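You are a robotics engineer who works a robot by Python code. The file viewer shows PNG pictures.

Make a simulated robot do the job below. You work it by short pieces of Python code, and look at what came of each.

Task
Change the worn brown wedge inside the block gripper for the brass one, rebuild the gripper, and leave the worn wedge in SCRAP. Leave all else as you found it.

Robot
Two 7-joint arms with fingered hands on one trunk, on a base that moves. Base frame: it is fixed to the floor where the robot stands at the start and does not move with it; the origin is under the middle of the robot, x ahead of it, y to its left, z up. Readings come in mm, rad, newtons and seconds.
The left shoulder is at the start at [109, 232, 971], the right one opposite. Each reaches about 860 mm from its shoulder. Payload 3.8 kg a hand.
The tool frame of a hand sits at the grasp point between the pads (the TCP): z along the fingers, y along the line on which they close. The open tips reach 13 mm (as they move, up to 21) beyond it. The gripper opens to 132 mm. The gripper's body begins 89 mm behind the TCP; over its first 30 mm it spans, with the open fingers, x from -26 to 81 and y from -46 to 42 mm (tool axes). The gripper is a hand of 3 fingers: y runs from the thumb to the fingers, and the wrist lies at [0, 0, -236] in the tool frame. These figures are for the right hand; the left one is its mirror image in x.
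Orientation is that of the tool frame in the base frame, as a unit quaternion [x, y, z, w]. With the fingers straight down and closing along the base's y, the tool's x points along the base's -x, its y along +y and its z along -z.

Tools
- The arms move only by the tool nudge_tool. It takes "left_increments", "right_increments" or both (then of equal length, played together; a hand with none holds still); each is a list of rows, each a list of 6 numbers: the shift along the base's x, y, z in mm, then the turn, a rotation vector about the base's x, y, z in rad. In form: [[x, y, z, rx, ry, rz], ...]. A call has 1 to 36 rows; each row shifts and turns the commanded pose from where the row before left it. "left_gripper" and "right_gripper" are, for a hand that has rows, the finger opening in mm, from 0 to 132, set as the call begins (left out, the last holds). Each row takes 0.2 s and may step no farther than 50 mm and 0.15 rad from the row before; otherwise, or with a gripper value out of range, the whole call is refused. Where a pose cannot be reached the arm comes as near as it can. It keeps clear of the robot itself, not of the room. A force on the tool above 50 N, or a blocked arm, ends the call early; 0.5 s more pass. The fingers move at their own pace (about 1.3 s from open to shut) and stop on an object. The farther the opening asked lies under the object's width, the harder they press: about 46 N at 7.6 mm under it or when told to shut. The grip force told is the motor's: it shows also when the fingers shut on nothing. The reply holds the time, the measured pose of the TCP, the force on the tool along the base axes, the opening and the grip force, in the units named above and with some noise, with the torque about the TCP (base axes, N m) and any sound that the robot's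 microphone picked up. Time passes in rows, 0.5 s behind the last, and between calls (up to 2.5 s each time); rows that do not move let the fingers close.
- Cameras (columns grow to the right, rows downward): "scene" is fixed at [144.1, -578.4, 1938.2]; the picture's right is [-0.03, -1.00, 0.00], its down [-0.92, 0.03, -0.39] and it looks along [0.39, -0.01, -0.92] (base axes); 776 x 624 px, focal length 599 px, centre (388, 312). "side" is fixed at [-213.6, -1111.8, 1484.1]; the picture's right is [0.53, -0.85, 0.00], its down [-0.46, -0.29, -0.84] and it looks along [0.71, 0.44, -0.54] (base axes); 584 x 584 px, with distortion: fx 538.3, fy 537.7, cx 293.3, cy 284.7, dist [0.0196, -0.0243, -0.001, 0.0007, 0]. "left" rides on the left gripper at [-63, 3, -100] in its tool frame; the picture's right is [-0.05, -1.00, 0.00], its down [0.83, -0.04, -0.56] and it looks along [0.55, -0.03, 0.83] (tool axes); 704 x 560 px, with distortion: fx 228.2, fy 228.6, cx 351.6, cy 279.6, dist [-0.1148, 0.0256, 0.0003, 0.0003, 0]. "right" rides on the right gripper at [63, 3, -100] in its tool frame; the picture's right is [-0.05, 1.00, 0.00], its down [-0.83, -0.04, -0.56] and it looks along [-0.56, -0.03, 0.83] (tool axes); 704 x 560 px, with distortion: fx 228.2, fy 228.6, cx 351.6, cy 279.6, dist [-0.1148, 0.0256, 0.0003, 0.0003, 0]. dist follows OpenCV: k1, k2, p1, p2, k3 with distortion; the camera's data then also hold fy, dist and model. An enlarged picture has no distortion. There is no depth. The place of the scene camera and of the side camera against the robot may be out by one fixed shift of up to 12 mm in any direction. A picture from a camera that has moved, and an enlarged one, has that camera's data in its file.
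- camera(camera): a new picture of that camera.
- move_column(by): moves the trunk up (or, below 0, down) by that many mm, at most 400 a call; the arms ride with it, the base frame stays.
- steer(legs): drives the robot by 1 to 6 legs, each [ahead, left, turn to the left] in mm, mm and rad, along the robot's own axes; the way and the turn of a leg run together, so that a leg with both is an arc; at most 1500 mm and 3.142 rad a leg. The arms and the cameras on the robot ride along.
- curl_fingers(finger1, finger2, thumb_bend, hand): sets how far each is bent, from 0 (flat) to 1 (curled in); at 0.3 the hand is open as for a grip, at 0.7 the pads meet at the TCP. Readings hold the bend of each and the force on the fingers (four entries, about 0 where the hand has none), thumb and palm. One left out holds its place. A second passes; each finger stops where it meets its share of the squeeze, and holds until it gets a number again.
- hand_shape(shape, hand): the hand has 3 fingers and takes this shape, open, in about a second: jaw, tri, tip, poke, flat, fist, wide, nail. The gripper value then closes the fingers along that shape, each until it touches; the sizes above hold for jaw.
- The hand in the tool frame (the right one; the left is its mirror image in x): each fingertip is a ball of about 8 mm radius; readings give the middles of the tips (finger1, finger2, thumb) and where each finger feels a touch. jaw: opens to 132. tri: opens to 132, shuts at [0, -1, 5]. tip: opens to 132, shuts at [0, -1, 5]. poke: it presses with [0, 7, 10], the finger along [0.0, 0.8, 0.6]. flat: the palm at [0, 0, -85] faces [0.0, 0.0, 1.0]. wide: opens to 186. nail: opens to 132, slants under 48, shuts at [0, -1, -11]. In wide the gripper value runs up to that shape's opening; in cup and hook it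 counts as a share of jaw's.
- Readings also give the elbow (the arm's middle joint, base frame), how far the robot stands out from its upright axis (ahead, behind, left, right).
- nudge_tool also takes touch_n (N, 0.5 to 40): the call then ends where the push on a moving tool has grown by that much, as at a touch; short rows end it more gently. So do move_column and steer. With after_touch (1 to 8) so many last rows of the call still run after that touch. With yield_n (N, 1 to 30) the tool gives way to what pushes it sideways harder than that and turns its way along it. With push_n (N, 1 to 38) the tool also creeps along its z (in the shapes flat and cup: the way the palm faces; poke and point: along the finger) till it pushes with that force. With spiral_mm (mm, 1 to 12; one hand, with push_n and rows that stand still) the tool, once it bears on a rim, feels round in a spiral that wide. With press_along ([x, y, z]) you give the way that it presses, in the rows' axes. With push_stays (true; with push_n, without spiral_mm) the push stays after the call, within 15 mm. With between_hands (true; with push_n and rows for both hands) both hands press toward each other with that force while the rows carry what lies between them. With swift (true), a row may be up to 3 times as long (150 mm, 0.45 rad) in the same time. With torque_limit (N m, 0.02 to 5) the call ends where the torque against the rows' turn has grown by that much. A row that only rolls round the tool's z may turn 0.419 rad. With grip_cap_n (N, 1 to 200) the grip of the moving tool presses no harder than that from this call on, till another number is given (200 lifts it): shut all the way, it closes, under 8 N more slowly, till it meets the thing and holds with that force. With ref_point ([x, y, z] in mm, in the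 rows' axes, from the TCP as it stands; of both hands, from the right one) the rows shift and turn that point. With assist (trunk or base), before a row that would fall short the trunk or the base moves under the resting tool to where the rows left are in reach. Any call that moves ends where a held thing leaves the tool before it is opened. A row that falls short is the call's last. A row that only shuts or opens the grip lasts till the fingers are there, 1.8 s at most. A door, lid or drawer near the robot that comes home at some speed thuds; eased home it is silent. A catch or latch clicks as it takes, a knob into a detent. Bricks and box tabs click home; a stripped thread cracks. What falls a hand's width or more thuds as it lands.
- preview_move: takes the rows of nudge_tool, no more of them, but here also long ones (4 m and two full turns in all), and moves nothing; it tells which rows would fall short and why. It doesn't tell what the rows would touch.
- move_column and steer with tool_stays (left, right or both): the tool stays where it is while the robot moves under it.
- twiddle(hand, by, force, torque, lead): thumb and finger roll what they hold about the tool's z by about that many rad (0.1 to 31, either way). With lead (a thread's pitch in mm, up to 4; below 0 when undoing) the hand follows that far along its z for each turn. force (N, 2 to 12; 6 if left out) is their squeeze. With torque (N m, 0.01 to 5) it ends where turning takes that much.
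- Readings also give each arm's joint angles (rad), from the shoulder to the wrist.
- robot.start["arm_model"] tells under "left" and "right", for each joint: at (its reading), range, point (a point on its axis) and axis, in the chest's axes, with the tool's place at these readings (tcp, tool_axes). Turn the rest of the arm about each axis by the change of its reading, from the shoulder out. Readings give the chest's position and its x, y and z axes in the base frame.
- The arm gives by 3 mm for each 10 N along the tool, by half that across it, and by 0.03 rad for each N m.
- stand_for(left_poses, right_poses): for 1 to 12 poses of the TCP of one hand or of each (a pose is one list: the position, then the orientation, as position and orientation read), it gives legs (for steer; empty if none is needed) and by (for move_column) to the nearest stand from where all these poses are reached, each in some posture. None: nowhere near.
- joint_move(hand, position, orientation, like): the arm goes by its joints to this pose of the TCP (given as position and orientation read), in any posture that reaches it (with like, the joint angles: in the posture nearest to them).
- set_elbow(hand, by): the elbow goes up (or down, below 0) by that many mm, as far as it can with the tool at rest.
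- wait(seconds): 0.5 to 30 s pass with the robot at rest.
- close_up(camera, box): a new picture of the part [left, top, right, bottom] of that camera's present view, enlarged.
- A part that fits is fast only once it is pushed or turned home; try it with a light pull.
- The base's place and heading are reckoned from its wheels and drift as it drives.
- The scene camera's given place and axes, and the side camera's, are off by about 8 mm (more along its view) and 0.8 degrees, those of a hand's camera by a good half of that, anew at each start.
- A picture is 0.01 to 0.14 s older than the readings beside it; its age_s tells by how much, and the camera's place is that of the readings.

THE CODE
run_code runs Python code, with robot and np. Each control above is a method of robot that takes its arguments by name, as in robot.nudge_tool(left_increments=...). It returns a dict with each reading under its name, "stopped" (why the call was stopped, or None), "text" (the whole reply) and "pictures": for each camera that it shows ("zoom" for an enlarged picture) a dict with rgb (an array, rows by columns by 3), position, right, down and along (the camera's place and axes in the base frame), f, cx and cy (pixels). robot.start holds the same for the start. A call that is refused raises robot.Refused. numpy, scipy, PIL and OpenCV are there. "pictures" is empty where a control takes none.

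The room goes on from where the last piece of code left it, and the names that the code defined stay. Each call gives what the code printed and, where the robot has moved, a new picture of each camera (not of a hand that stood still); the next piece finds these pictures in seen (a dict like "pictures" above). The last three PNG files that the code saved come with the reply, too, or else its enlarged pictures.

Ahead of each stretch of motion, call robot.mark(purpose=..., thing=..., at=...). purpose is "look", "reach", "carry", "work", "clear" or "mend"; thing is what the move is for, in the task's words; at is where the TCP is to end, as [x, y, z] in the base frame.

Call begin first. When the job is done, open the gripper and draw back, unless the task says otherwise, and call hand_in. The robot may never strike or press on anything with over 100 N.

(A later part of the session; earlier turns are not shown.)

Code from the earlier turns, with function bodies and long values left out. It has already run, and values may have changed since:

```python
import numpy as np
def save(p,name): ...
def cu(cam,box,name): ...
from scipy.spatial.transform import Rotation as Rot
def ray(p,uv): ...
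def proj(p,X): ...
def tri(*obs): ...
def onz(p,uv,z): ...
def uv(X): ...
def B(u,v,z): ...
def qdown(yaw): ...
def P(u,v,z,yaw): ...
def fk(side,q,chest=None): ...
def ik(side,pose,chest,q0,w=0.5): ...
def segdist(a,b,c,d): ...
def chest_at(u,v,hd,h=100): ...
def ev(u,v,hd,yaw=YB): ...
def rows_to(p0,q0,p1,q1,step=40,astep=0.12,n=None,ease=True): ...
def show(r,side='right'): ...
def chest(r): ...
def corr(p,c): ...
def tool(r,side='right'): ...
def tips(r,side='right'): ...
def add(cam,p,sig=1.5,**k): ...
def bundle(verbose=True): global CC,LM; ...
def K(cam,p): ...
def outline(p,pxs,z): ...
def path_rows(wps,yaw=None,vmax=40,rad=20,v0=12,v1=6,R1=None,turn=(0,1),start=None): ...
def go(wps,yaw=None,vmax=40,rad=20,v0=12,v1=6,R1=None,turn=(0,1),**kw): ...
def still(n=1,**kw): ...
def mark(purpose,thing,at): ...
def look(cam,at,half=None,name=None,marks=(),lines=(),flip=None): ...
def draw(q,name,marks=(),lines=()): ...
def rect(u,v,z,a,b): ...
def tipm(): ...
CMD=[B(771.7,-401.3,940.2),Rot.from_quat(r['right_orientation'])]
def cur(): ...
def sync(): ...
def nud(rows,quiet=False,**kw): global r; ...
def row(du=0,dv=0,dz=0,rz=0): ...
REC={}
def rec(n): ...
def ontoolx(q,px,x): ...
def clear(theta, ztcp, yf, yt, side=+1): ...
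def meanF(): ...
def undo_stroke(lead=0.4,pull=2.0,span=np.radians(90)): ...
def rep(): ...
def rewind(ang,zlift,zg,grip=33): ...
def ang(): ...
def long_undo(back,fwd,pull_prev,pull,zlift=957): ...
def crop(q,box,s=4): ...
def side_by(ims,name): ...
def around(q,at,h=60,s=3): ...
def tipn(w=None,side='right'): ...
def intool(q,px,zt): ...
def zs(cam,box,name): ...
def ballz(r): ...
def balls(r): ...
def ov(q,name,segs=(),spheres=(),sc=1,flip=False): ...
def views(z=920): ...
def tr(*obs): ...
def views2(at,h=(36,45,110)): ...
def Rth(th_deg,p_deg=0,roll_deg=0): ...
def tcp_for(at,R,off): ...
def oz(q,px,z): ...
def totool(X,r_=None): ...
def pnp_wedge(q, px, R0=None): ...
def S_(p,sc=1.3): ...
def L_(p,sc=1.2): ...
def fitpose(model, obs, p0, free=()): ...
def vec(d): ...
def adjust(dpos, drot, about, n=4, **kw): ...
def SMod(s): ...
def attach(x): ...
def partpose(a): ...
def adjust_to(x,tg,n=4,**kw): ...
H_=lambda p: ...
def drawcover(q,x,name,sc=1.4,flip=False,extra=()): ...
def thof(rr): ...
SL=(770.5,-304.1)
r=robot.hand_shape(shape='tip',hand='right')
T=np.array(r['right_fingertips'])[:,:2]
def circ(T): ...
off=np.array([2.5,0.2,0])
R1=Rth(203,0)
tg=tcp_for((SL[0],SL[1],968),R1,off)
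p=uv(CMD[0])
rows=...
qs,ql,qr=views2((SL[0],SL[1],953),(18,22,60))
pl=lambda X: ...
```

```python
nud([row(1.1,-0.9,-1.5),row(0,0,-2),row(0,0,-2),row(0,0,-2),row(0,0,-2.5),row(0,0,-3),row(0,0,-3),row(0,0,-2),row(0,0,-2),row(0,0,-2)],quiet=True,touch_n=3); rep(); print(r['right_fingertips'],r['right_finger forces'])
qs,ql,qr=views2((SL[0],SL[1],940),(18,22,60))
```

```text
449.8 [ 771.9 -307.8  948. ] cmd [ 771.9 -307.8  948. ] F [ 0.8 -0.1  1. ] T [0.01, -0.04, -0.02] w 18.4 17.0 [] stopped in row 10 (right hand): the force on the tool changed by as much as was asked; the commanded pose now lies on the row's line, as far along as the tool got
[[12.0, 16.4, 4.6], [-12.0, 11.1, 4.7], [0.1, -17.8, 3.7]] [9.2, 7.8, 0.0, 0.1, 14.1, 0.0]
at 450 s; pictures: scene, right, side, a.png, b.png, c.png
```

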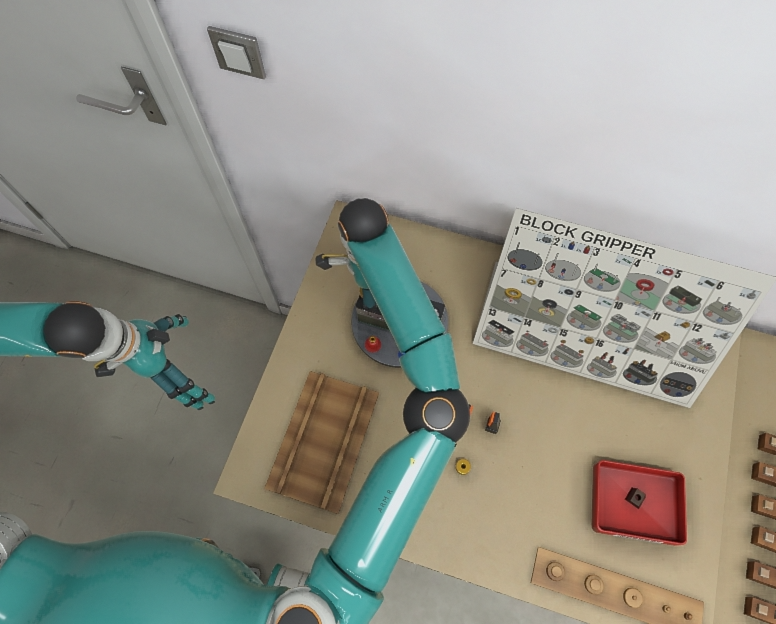

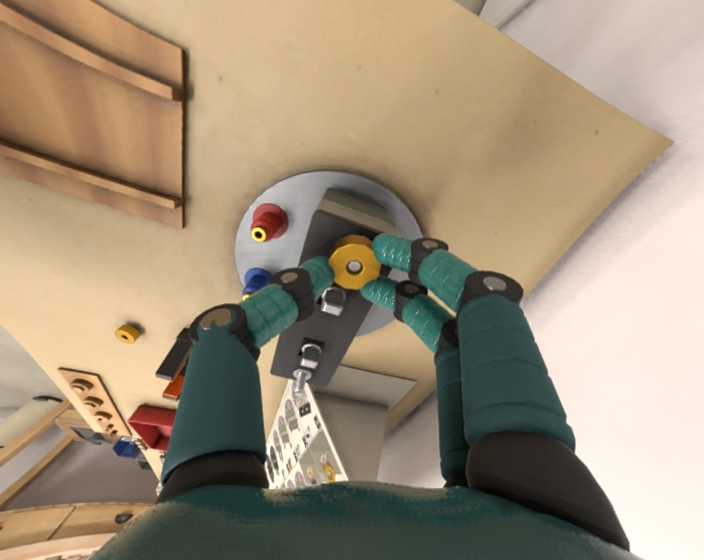

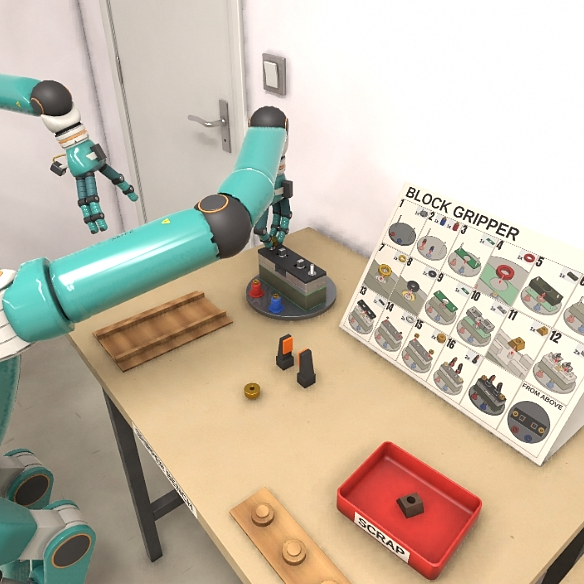

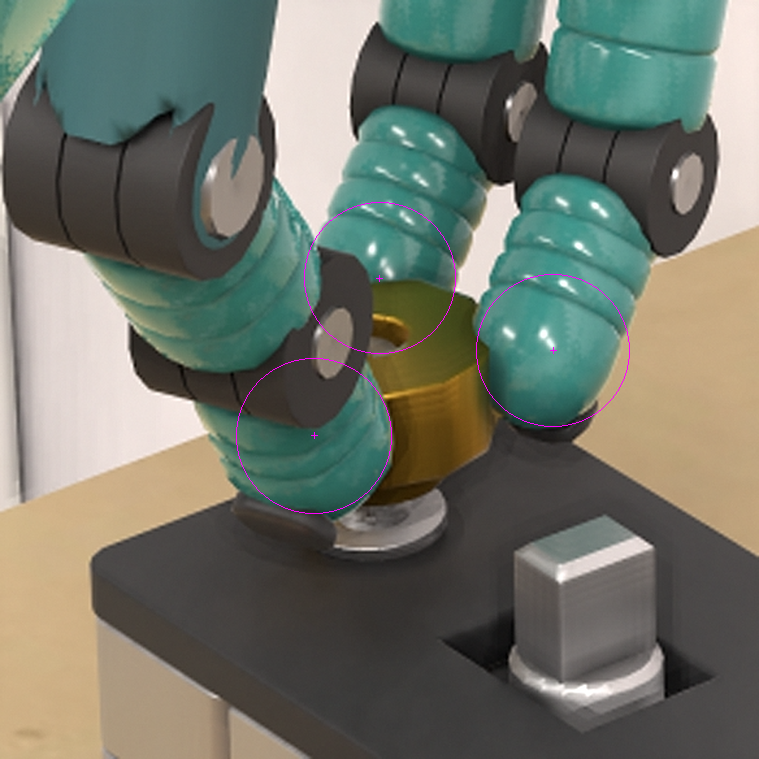

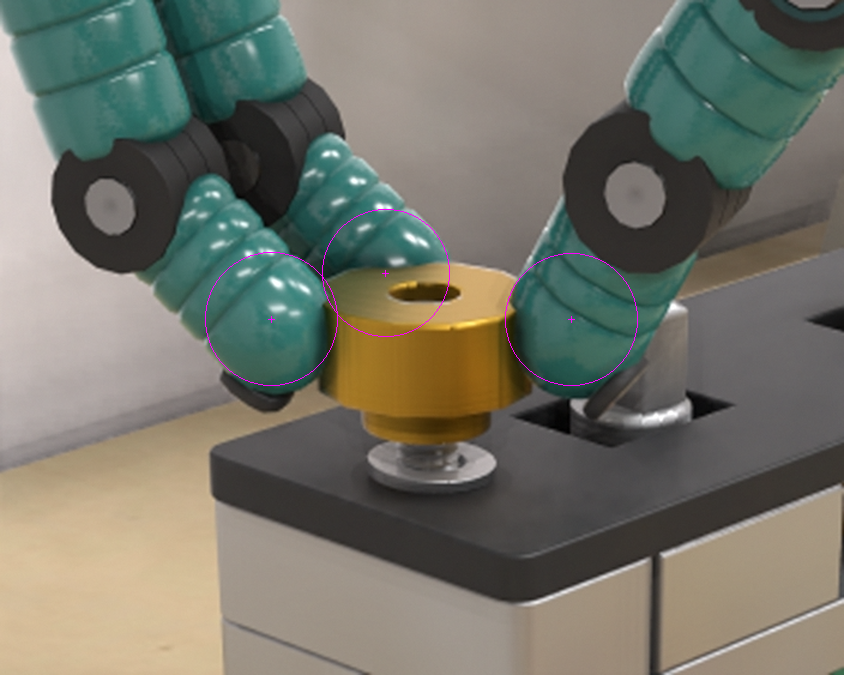

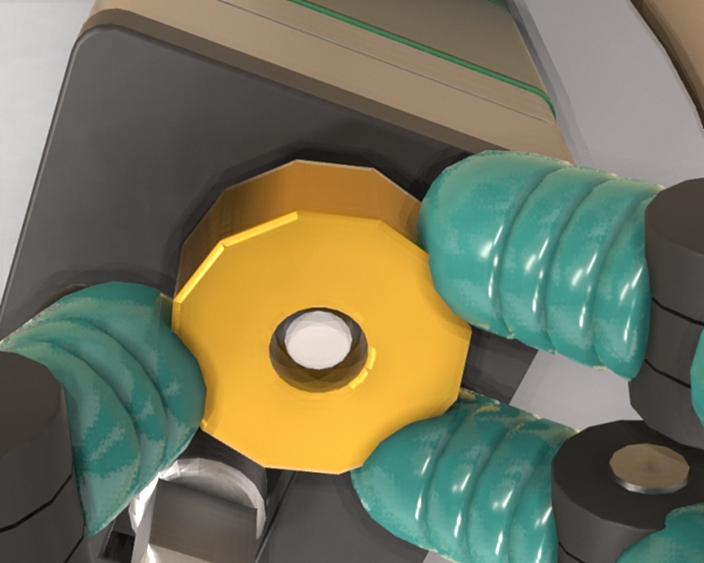

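```python
mark('work','nut',(770.5,-304.1,942.5))
Rn=Rot.from_quat(r['right_orientation']); ref=Rn.apply([2.6,0.2,0])
a=np.radians(ang()+50); n=int(np.ceil(a/0.147)); print(ang(),n)
nud([row(0,0,0,-a/n)]*n,quiet=True,push_n=2.5,torque_limit=0.3,ref_point=[float(x) for x in ref]); rep(); print(ang(),r['right_fingertips'],r['right_finger forces'])
print([l for l in r['text'].split('\n') if not l.startswith(('left','right','time','trunk','robot','stands','chest'))])
qs,ql,qr=views2((SL[0],SL[1],940),(18,22,60))
```

```text
203.01023451983042 31
456.4 [ 772.9 -302.   946.2] cmd [ 772.9 -302.   946.2] F [2.  4.1 1.2] T [0.06, -0.06, 0.02] w 18.9 19.9 [] None
-50.292374614040725 [[12.6, 16.0, 4.2], [-12.4, 11.2, 5.4], [0.1, -17.8, 3.7]] [11.4, 11.8, 0.2, 0.0, 17.5, 0.2]
['stops so far: 1']
at 456 s; pictures: scene, right, side, a.png, b.png, c.png
```

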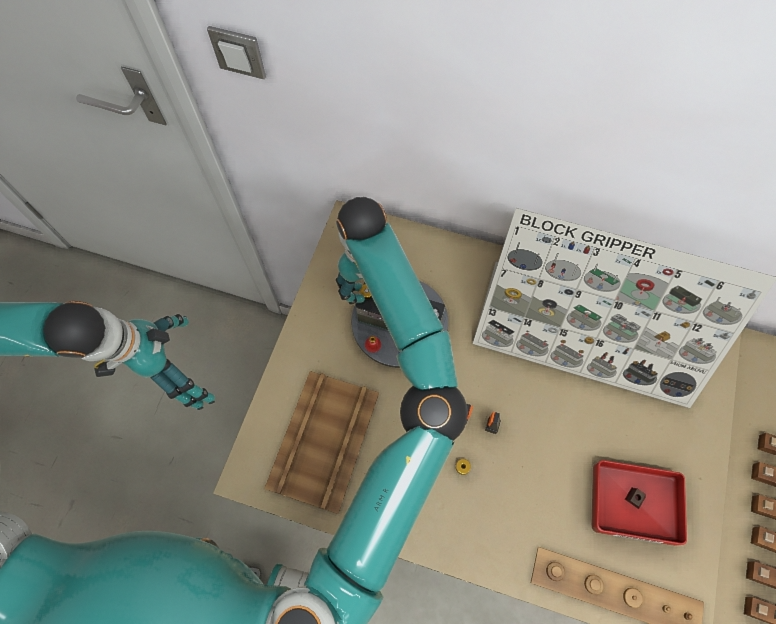

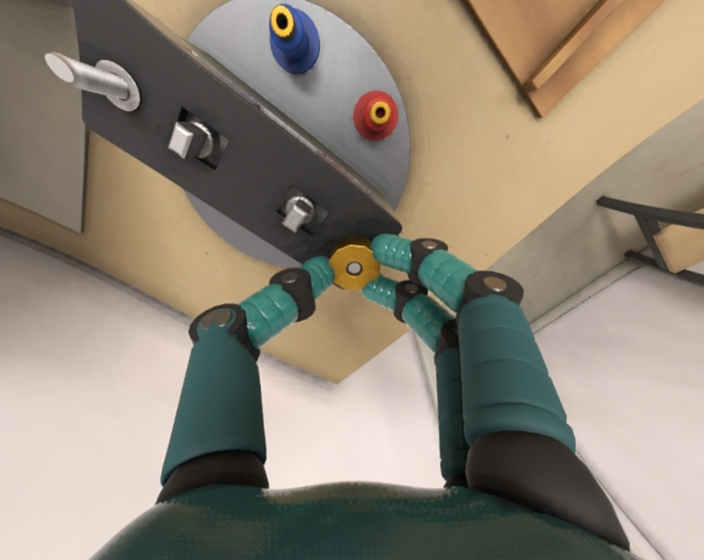

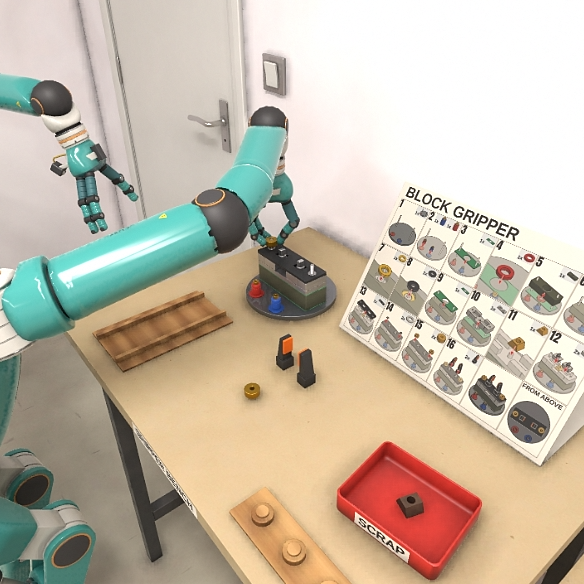

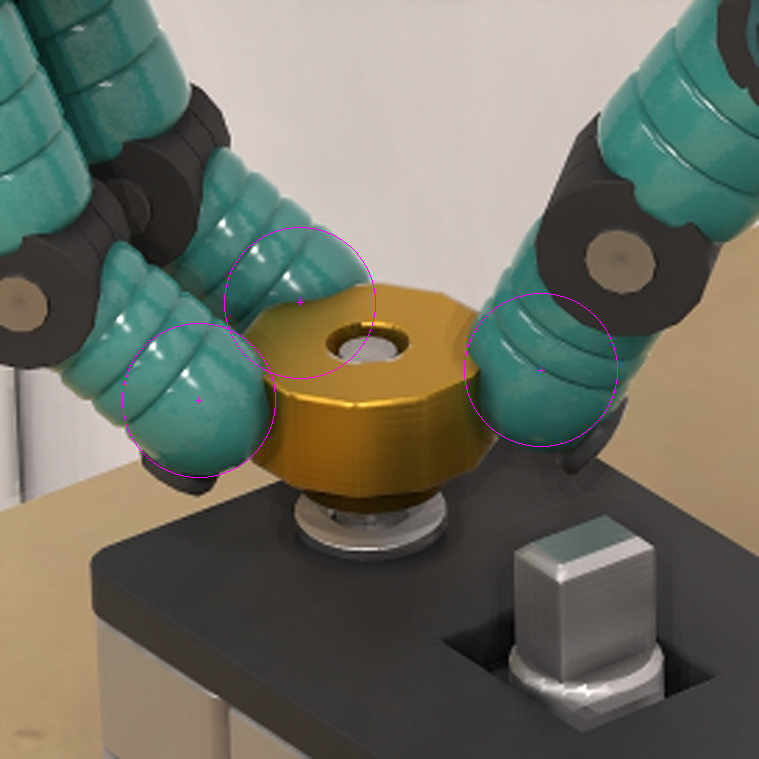

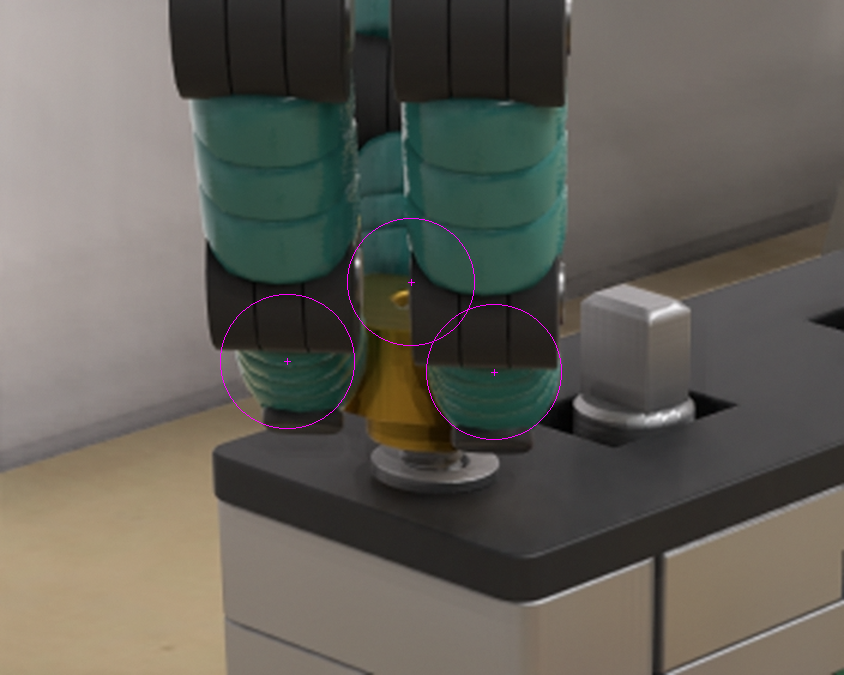

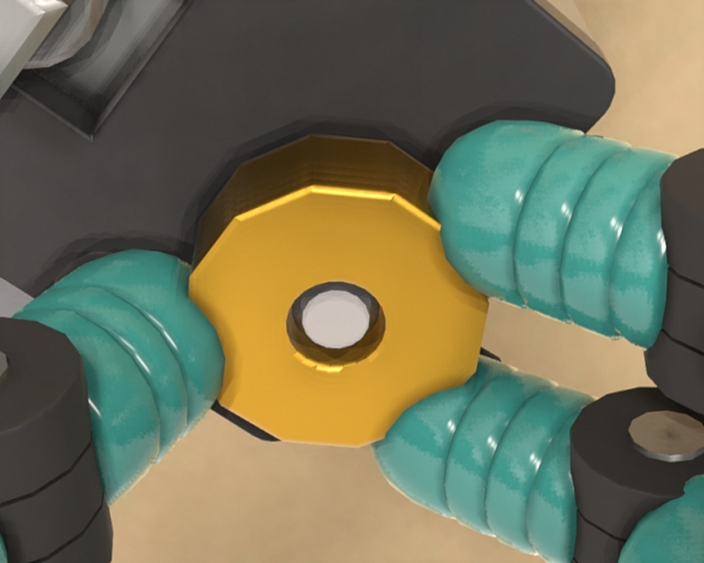

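```python
def rewind2(th_to,c,zg,zlift=957,grip=33):
    p=uv(CMD[0]); a=np.radians(th_to-ang()); up=max(zlift-p[2],0); rest=a-0.28; n=int(np.ceil(rest/0.405))
    rows=[row(),row(c[0]-p[0],c[1]-p[1],up,0.14)]+[row(rz=rest/n)]*n+[row(0,0,zg-p[2]-up,0.14)]
    return nud(rows,grip=grip,quiet=True)
def run_on(th_to,step=0.4,tl=0.25,pre=1,post=0):
    a=np.radians(ang()-th_to); n=int(np.ceil(a/step)); lead=1.25*a/(2*np.pi)
    nud([row()]*pre+[row(0,0,-lead/n,-a/n)]*n+[row()]*post,grip=0,grip_cap_n=20,quiet=True,torque_limit=tl); rep(); print('  th',round(ang(),1),r['right_fingertips'],r['right_finger forces'])
CL=(770.5,-304.0)
rewind2(203,CL,947.0); rep(); print(ang(),r['right_joint angles'])
run_on(-50,pre=2)
qs,ql,qr=views2((SL[0],SL[1],940),(18,22,60))
```

```text
460.5 [ 769.1 -305.8  946.4] cmd [ 770.5 -304.   947. ] F [ 0.3 -0.1  0.2] T [0.01, -0.01, 0.01] w 33.8 0.0 [] None
202.99999999999994 [2.096, 0.911, -1.171, 1.087, -1.524, 1.803, -2.775]
464.4 [ 771.8 -305.8  945.1] cmd [ 770.5 -304.   946.1] F [ 5.5  1.9 -0.7] T [0.03, -0.02, 0.04] w 16.9 20.0 [] None
  th -50.0 [[12.6, 16.7, 5.3], [-12.3, 14.3, 4.9], [0.3, -16.4, 4.0]] [10.8, 9.8, 0.0, 0.0, 21.1, 0.0]
at 464 s; pictures: scene, side, a.png, b.png, c.png
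```

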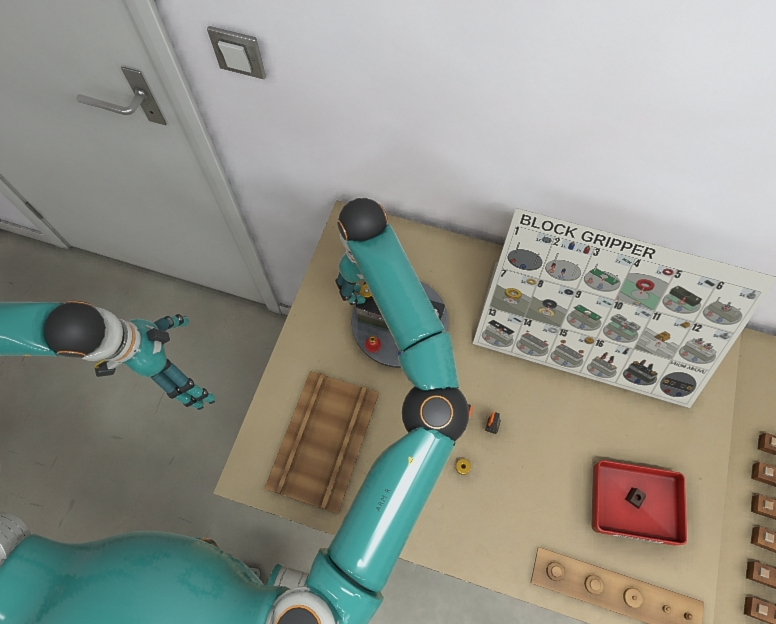

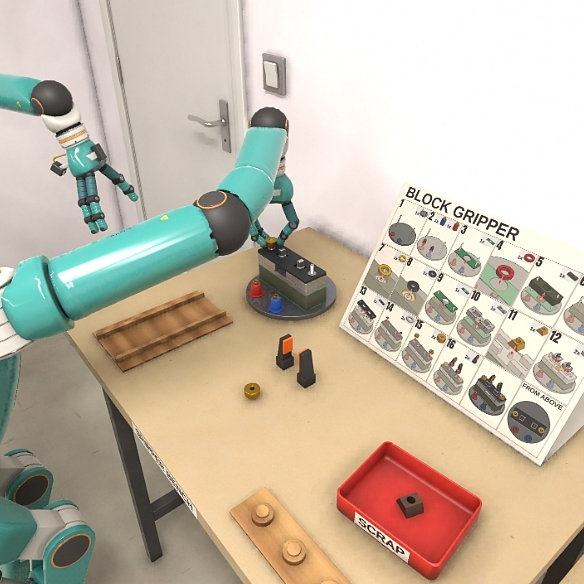

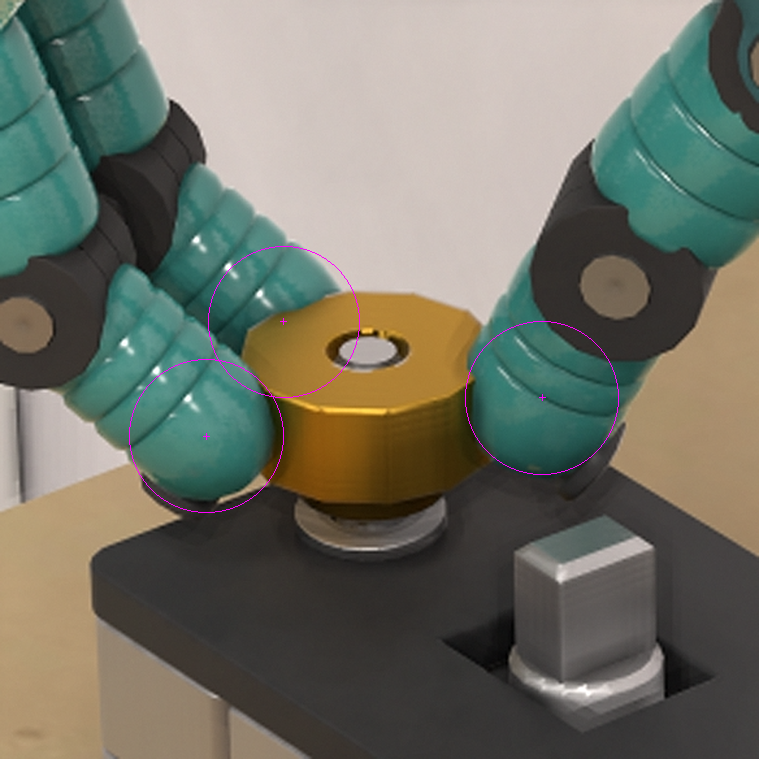

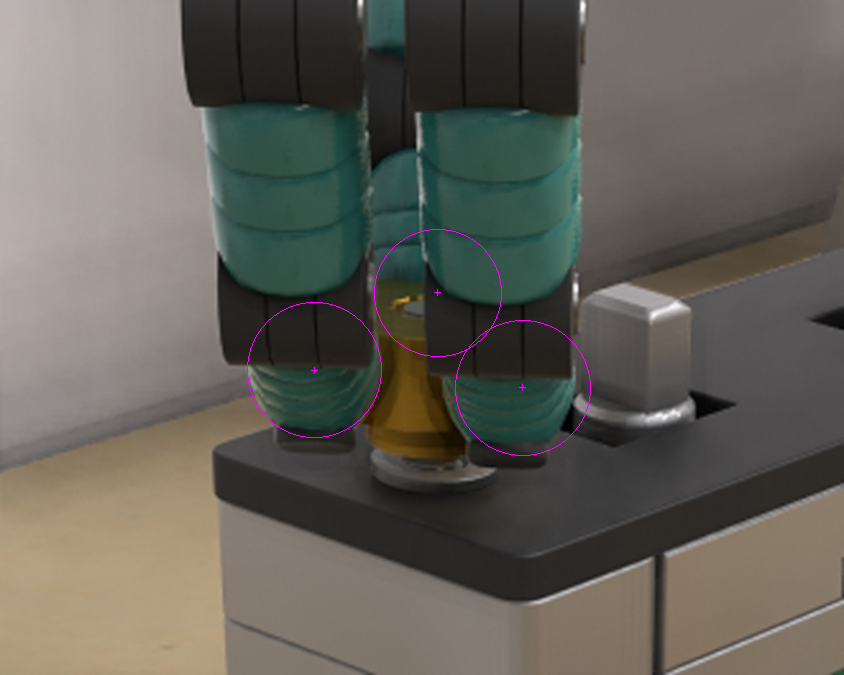

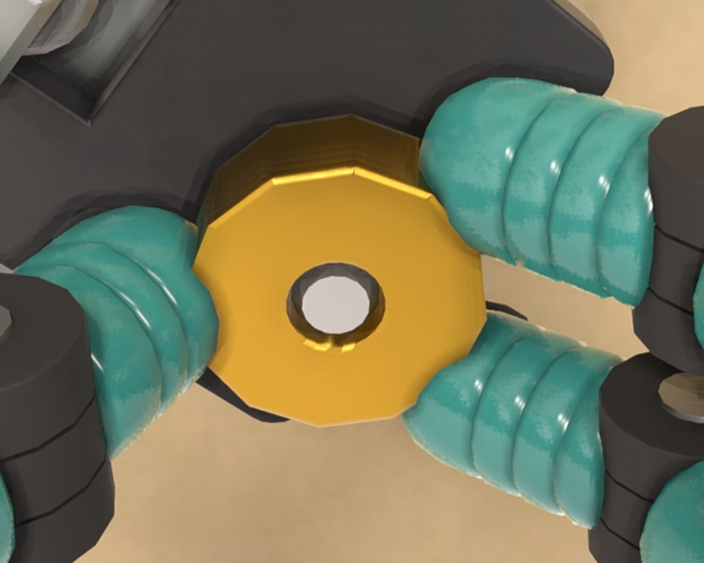

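```python
CL=(770.9,-303.8)
for zg in (946.6,945.8):
    rewind2(203,CL,zg)
    if r['stopped']: show(r); break
    run_on(-50,pre=2)
    if r['stopped']: break
qs,ql,qr=views2((SL[0],SL[1],940),(18,22,60))
```

```text
472.6 [ 771.  -304.6  943.3] cmd [ 770.9 -303.8  945.7] F [ 1.6  1.3 -0.1] T [-0.01, -0.04, 0.02] w 19.4 20.3 [] None
  th -50.0 [[12.1, 14.5, 4.5], [-10.9, 15.2, 3.6], [0.5, -18.1, 3.2]] [11.2, 10.0, 0.0, 0.1, 17.1, 0.1]
480.5 [ 771.7 -304.1  942.2] cmd [ 770.9 -303.8  944.9] F [1.8 1.9 2.3] T [0.05, -0.01, 0.0] w 17.5 20.3 [] None
  th -50.0 [[11.8, 14.8, 4.7], [-11.9, 12.9, 5.1], [0.1, -17.7, 2.6]] [10.0, 10.6, 0.0, 0.0, 17.4, 0.0]
at 480 s; pictures: scene, side, a.png, b.png, c.png
```

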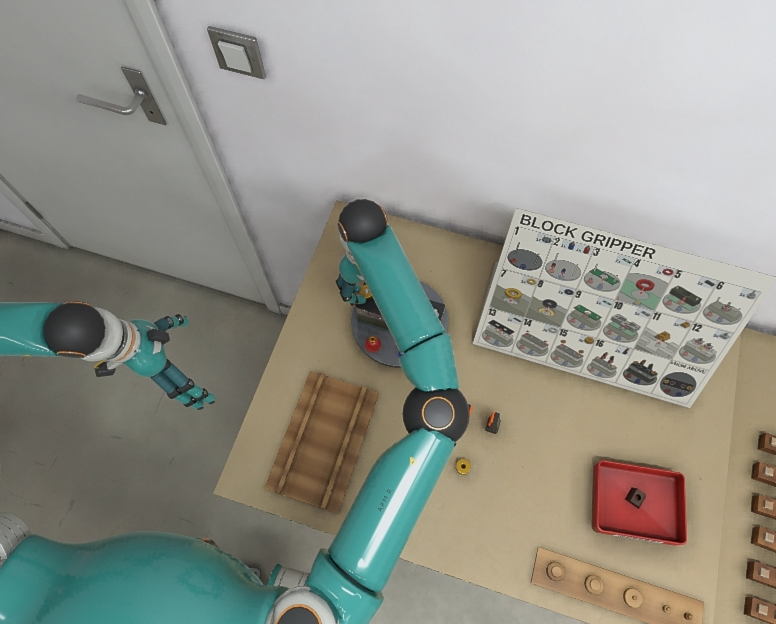

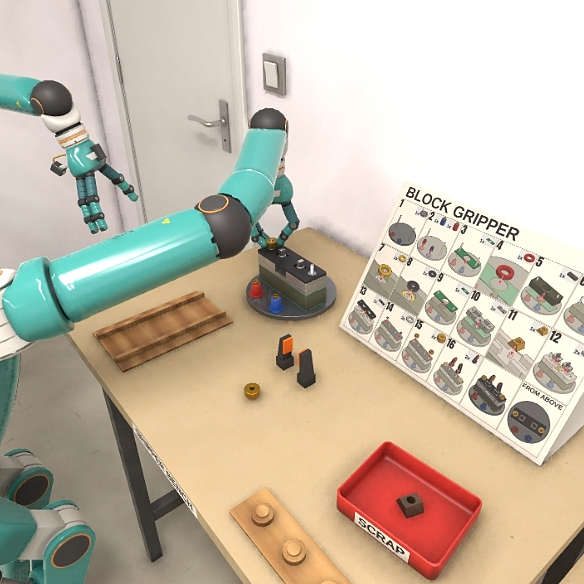

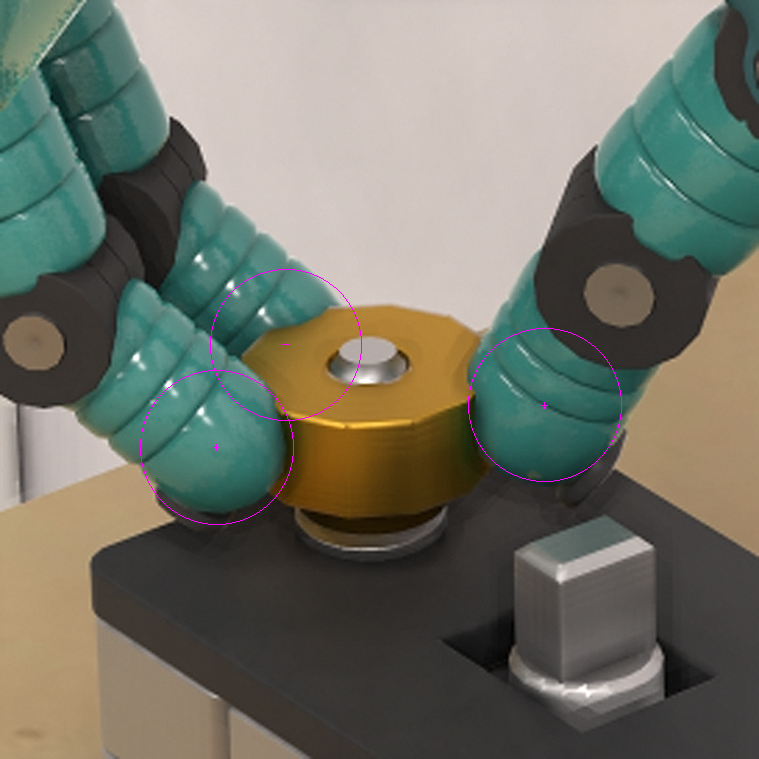

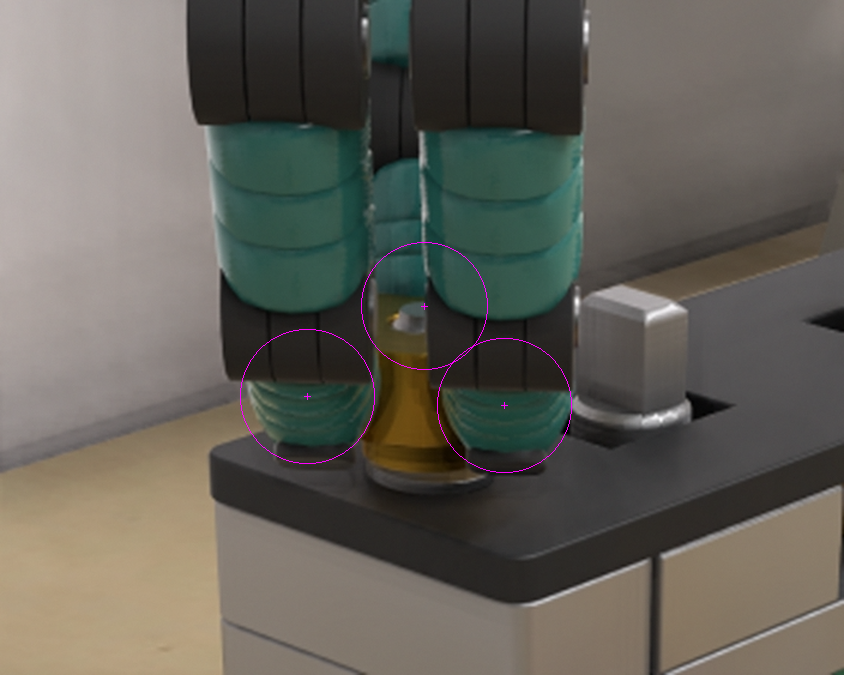

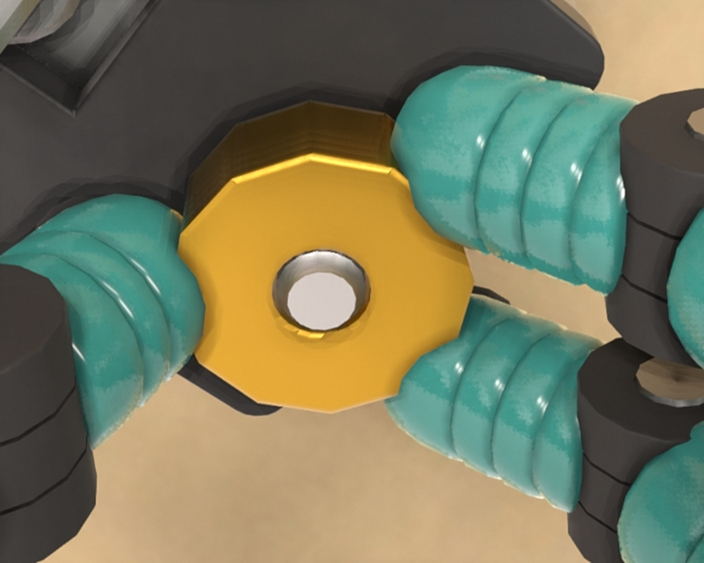

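```python
q0=K('side',REC['nL_free']['z']['side'])
from PIL import Image
im=Image.fromarray(q0['rgb']).crop((242,260,342,370)).resize((800,880),Image.BICUBIC); im.save('a.png')
def zline(q,px,c):
    zs=np.linspace(915,975,1201); d=[abs(proj(q,B(c[0],c[1],z))[1]-px[1]) for z in zs]; return zs[int(np.argmin(d))]
print('now: hole',zline(qs,S_((368,364)),SL),'stud',zline(qs,S_((367,351)),SL))
print([np.round(np.array(proj(q0,B(*SL,z)))-[242,260],2)*8 for z in (941,942,943,944.6)])
```

```text
now: hole 943.0 stud 944.55
[array([398.2, 349.9]), array([397.6, 330.2]), array([397. , 310.5]), array([396.2, 278.9])]
at 480 s; pictures: a.png
```

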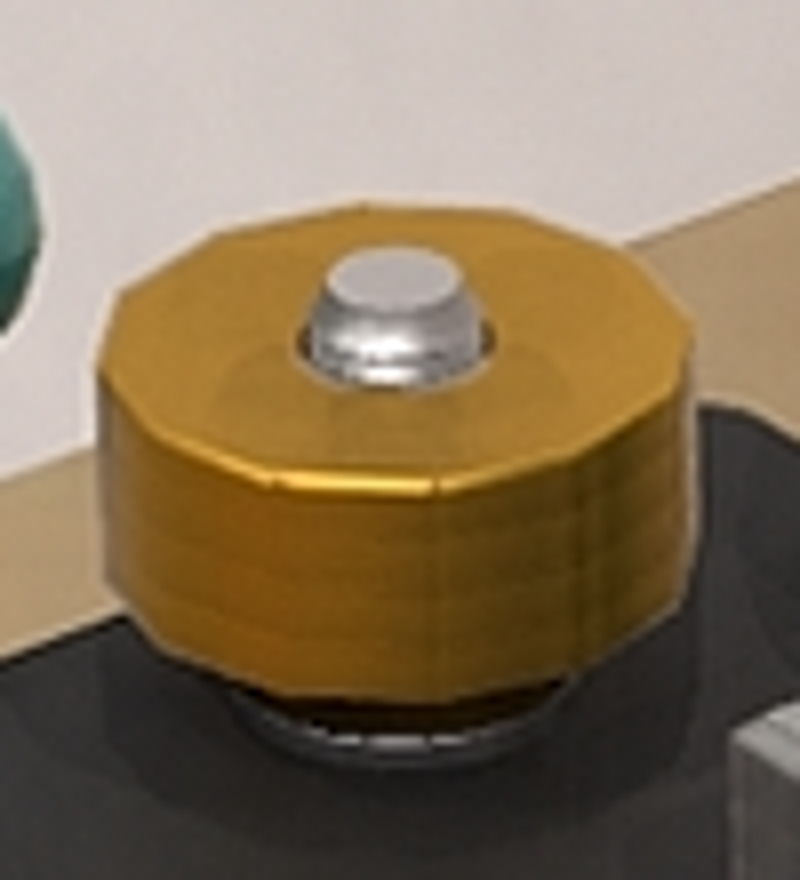

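```python
rewind2(203,CL,945.4); run_on(-50,pre=2)
qs=look('side',(SL[0],SL[1],940),18,'a.png'); print([np.round(np.array(proj(qs,B(*SL,z))),1) for z in (941.35,942,943,944.6)])
```

```text
488.4 [ 771.  -302.8  942.5] cmd [ 770.9 -303.8  944.5] F [1.4 3.  0.6] T [0.05, 0.0, 0.02] w 19.5 19.6 [] None
  th -50.0 [[12.4, 14.3, 4.7], [-11.7, 13.3, 4.2], [0.1, -18.7, 3.5]] [10.4, 9.5, 0.1, 0.0, 16.8, 0.0]
[array([284.5, 290.6]), array([284.4, 286.4]), array([284.2, 280. ]), array([283.9, 269.6])]
at 488 s; pictures: scene, side, a.png
```

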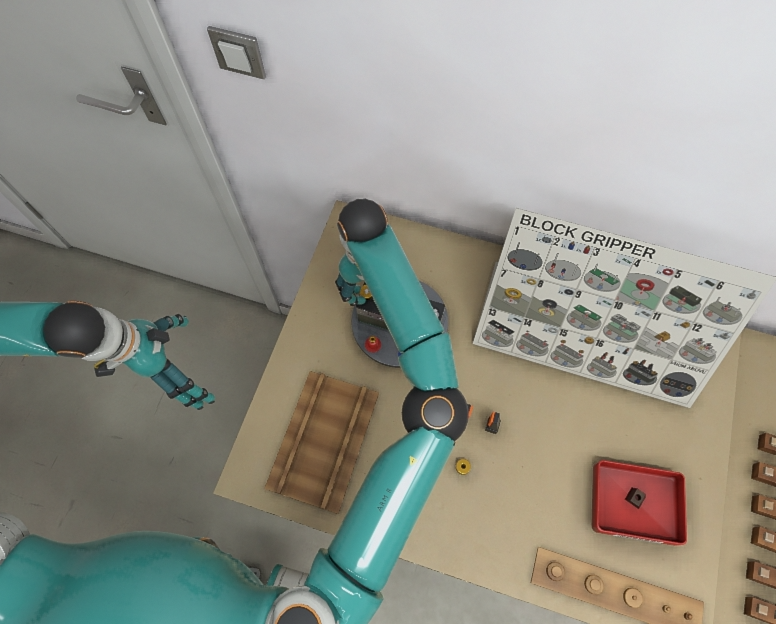

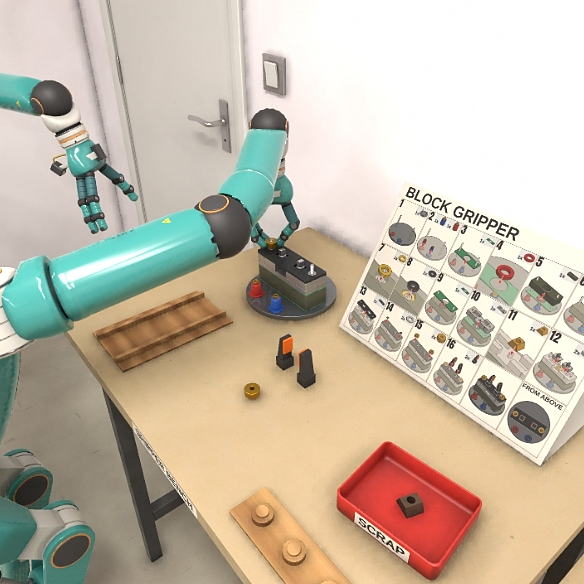

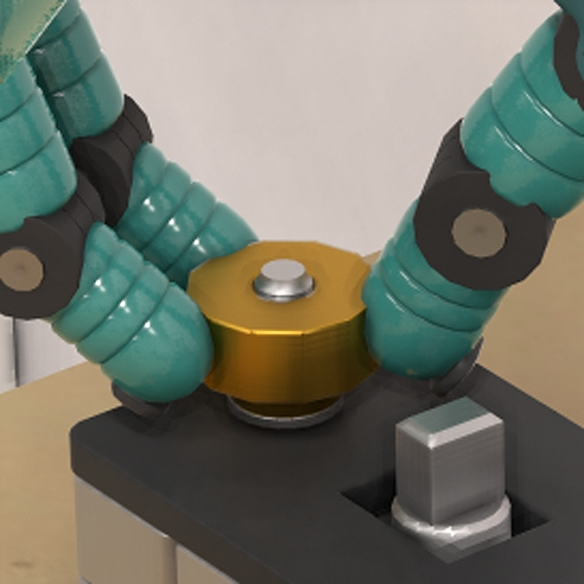

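```python
rewind2(203,CL,945.0)
def last_on(fast_deg,th_to,tl=0.3,pre=2,slow=0.13):
    a=np.radians(ang()-th_to); f=np.radians(fast_deg); nf=int(np.ceil(f/0.38)); ns=int(np.ceil((a-f)/slow)); k=1.25/(2*np.pi)
    rows=[row()]*pre+([row(0,0,-k*f/nf,-f/nf)]*nf if nf else [])+[row(0,0,-k*(a-f)/ns,-(a-f)/ns)]*ns
    nud(rows,grip=0,grip_cap_n=20,quiet=True,torque_limit=tl); rep(); print('  th',round(ang(),1),r['right_fingertips'],r['right_finger forces'])
    print([l for l in r['text'].split('\n') if not l.startswith(('left','right','time','trunk','robot','stands','chest'))])
last_on(120,-52)
qs,ql,qr=views2((SL[0],SL[1],940),(18,22,60)); print([np.round(np.array(proj(qs,B(*SL,z)))*1.3,1) for z in (941.35,942,943,944.6)])
```

```text
499.8 [ 771.  -307.1  941.9] cmd [ 771.  -307.1  941.9] F [-1.9 -2.  -0.3] T [0.02, -0.03, 0.06] w 16.5 20.1 [] stopped in row 27 (right hand): the torque grew by the amount asked; the commanded pose is now the measured one
  th -39.1 [[12.1, 11.9, 3.9], [-11.6, 17.1, 5.4], [-0.2, -16.9, 4.2]] [10.8, 13.2, 0.0, 0.0, 18.6, 0.0]
['stops so far: 1', 'stopped in row 27 (right hand): the torque grew by the amount asked; the commanded pose is now the measured one']
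[array([369.8, 377.8]), array([369.7, 372.4]), array([369.5, 363.9]), array([369.1, 350.4])]
at 500 s; pictures: scene, right, side, a.png, b.png, c.png
```

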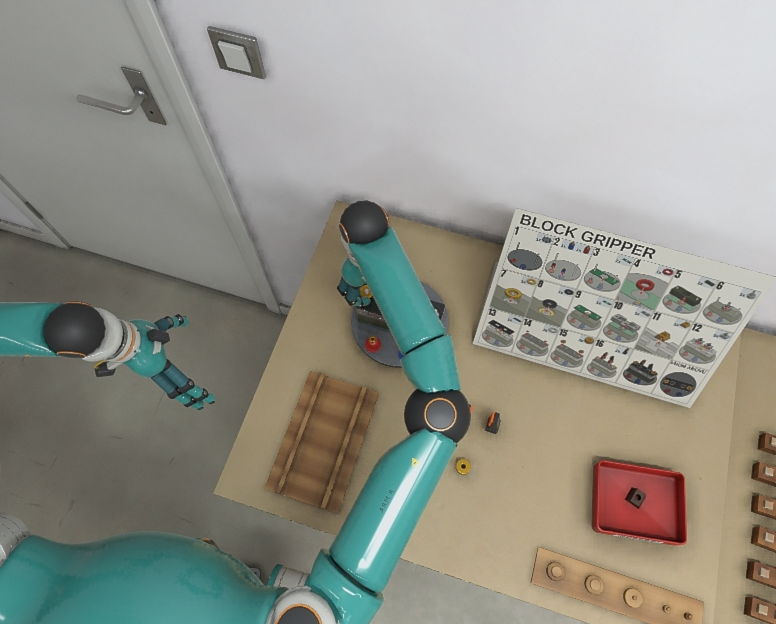

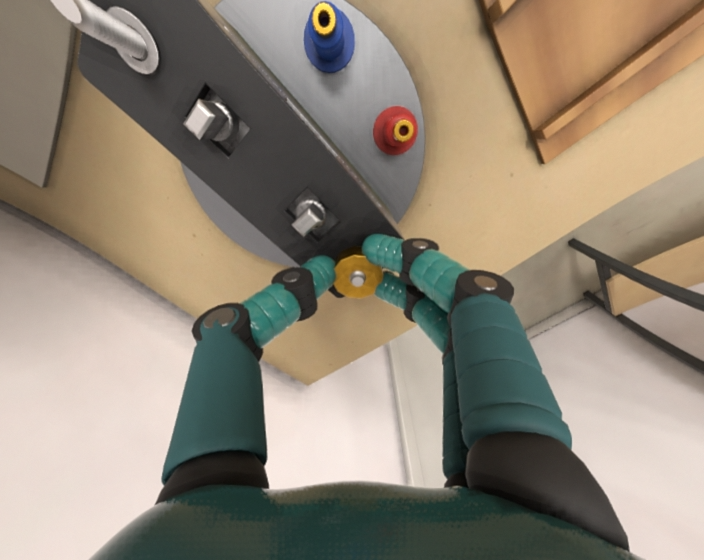

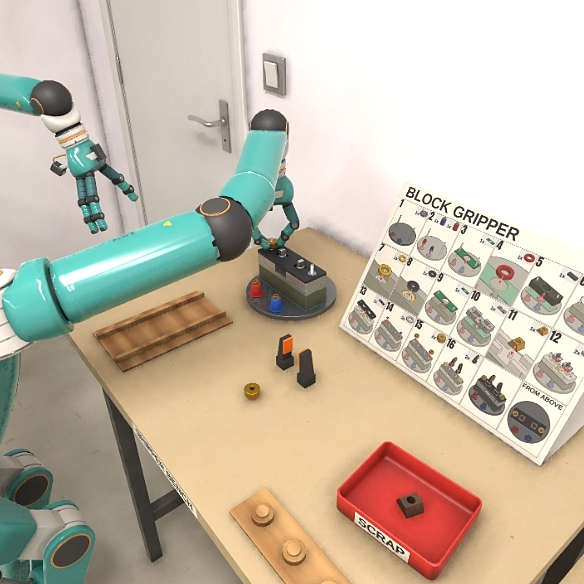

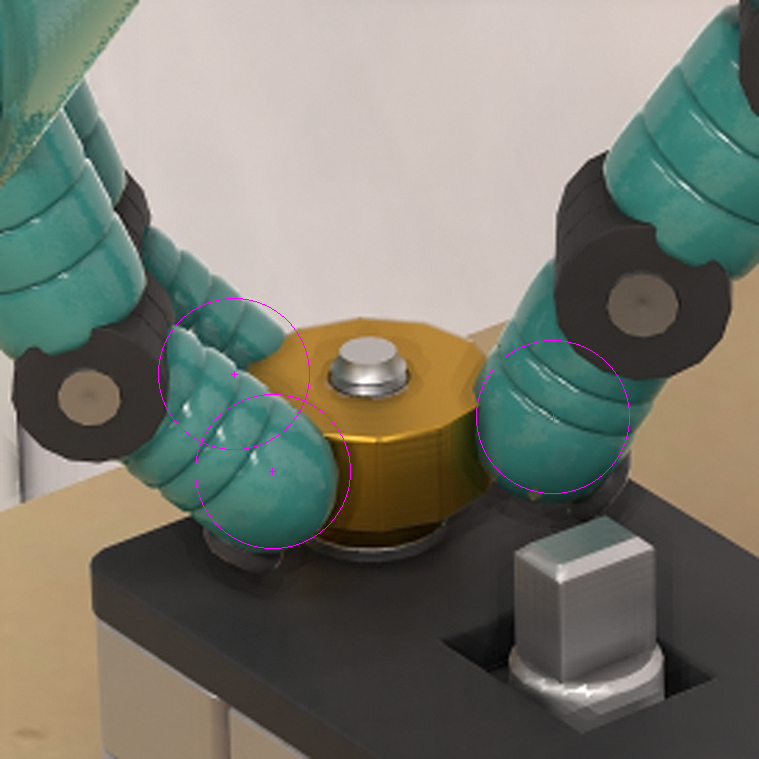

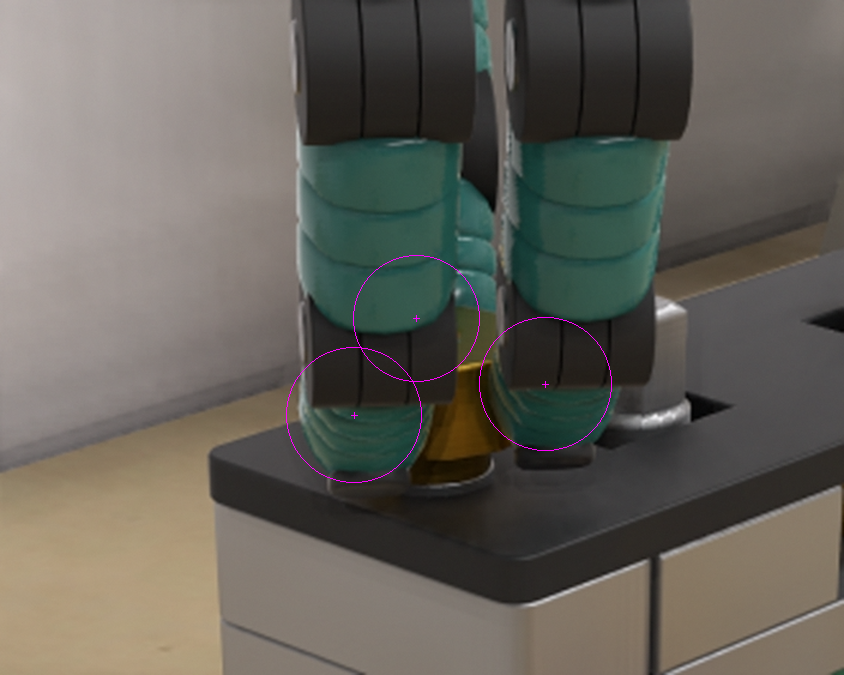

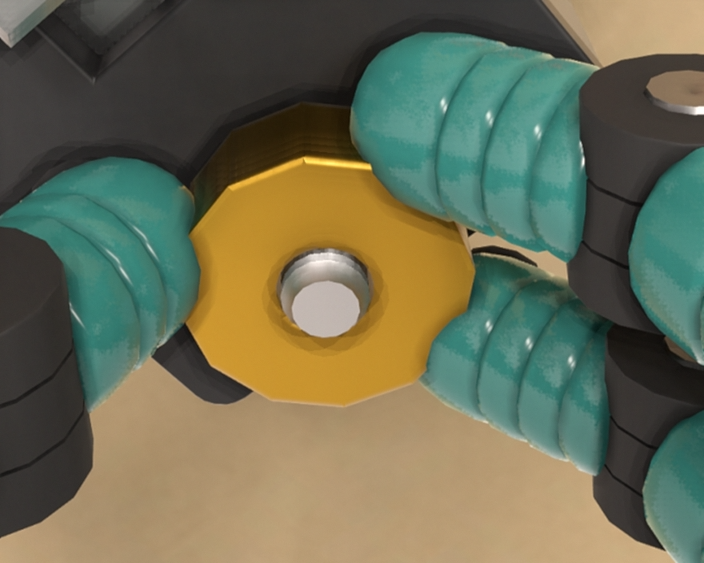

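```python
mark('clear','nut',(770.5,-304.5,965))
NR=(531.9,-563.6); R1=Rth(85,0); tg=tcp_for((NR[0],NR[1],858.3),R1,np.array([0,-0.5,0]))+np.array([0.6,0,0]); print(tg)
nud([row(0,1.5,0),row(0,1,8),row(0,0,14)],quiet=True,grip=38); rep()
mark('reach','nut',tuple(tg))
rows=path_rows([(700,-360,968),(tg[0]+10,tg[1]+10,945),(tg[0],tg[1],905),tuple(tg)],R1=R1,vmax=40,rad=40,turn=(0,0.82),v1=4)
print(len(rows), robot.preview_move(right_increments=rows)['text'][:60])
nud(rows,quiet=True); rep(); print(ballz(r), r['right_fingertips'])
qs=look('side',(NR[0],NR[1],856),22,'a.png'); ov(qs,'a.png',(),[(X,8,'magenta') for X in balls(r)],1.3); qr=look('right',(NR[0],NR[1],856),70,'c.png')
```

```text
[ 532.5 -564.1  858.3]
500.9 [ 771.6 -304.3  962.4] cmd [ 771.  -304.6  963.9] F [ 0.3  0.2 -0.9] T [-0.02, -0.02, -0.04] w 37.6 0.1 [] None
21 every row is in reach
right fingertips at the last pose, as 
505.5 [ 532.2 -563.5  859.1] cmd [ 532.5 -564.1  858.3] F [0.2 0.1 0.8] T [0.03, -0.01, -0.01] w 37.9 0.1 [] None
[[ 542.1 -591.3  854.2]
 [ 517.8 -589.9  852.2]
 [ 535.3 -535.8  855.2]] [[12.4, 26.8, 4.9], [-12.0, 27.6, 7.0], [0.6, -27.9, 3.8]]
at 505 s; pictures: scene, right, side, a.png, c.png
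```

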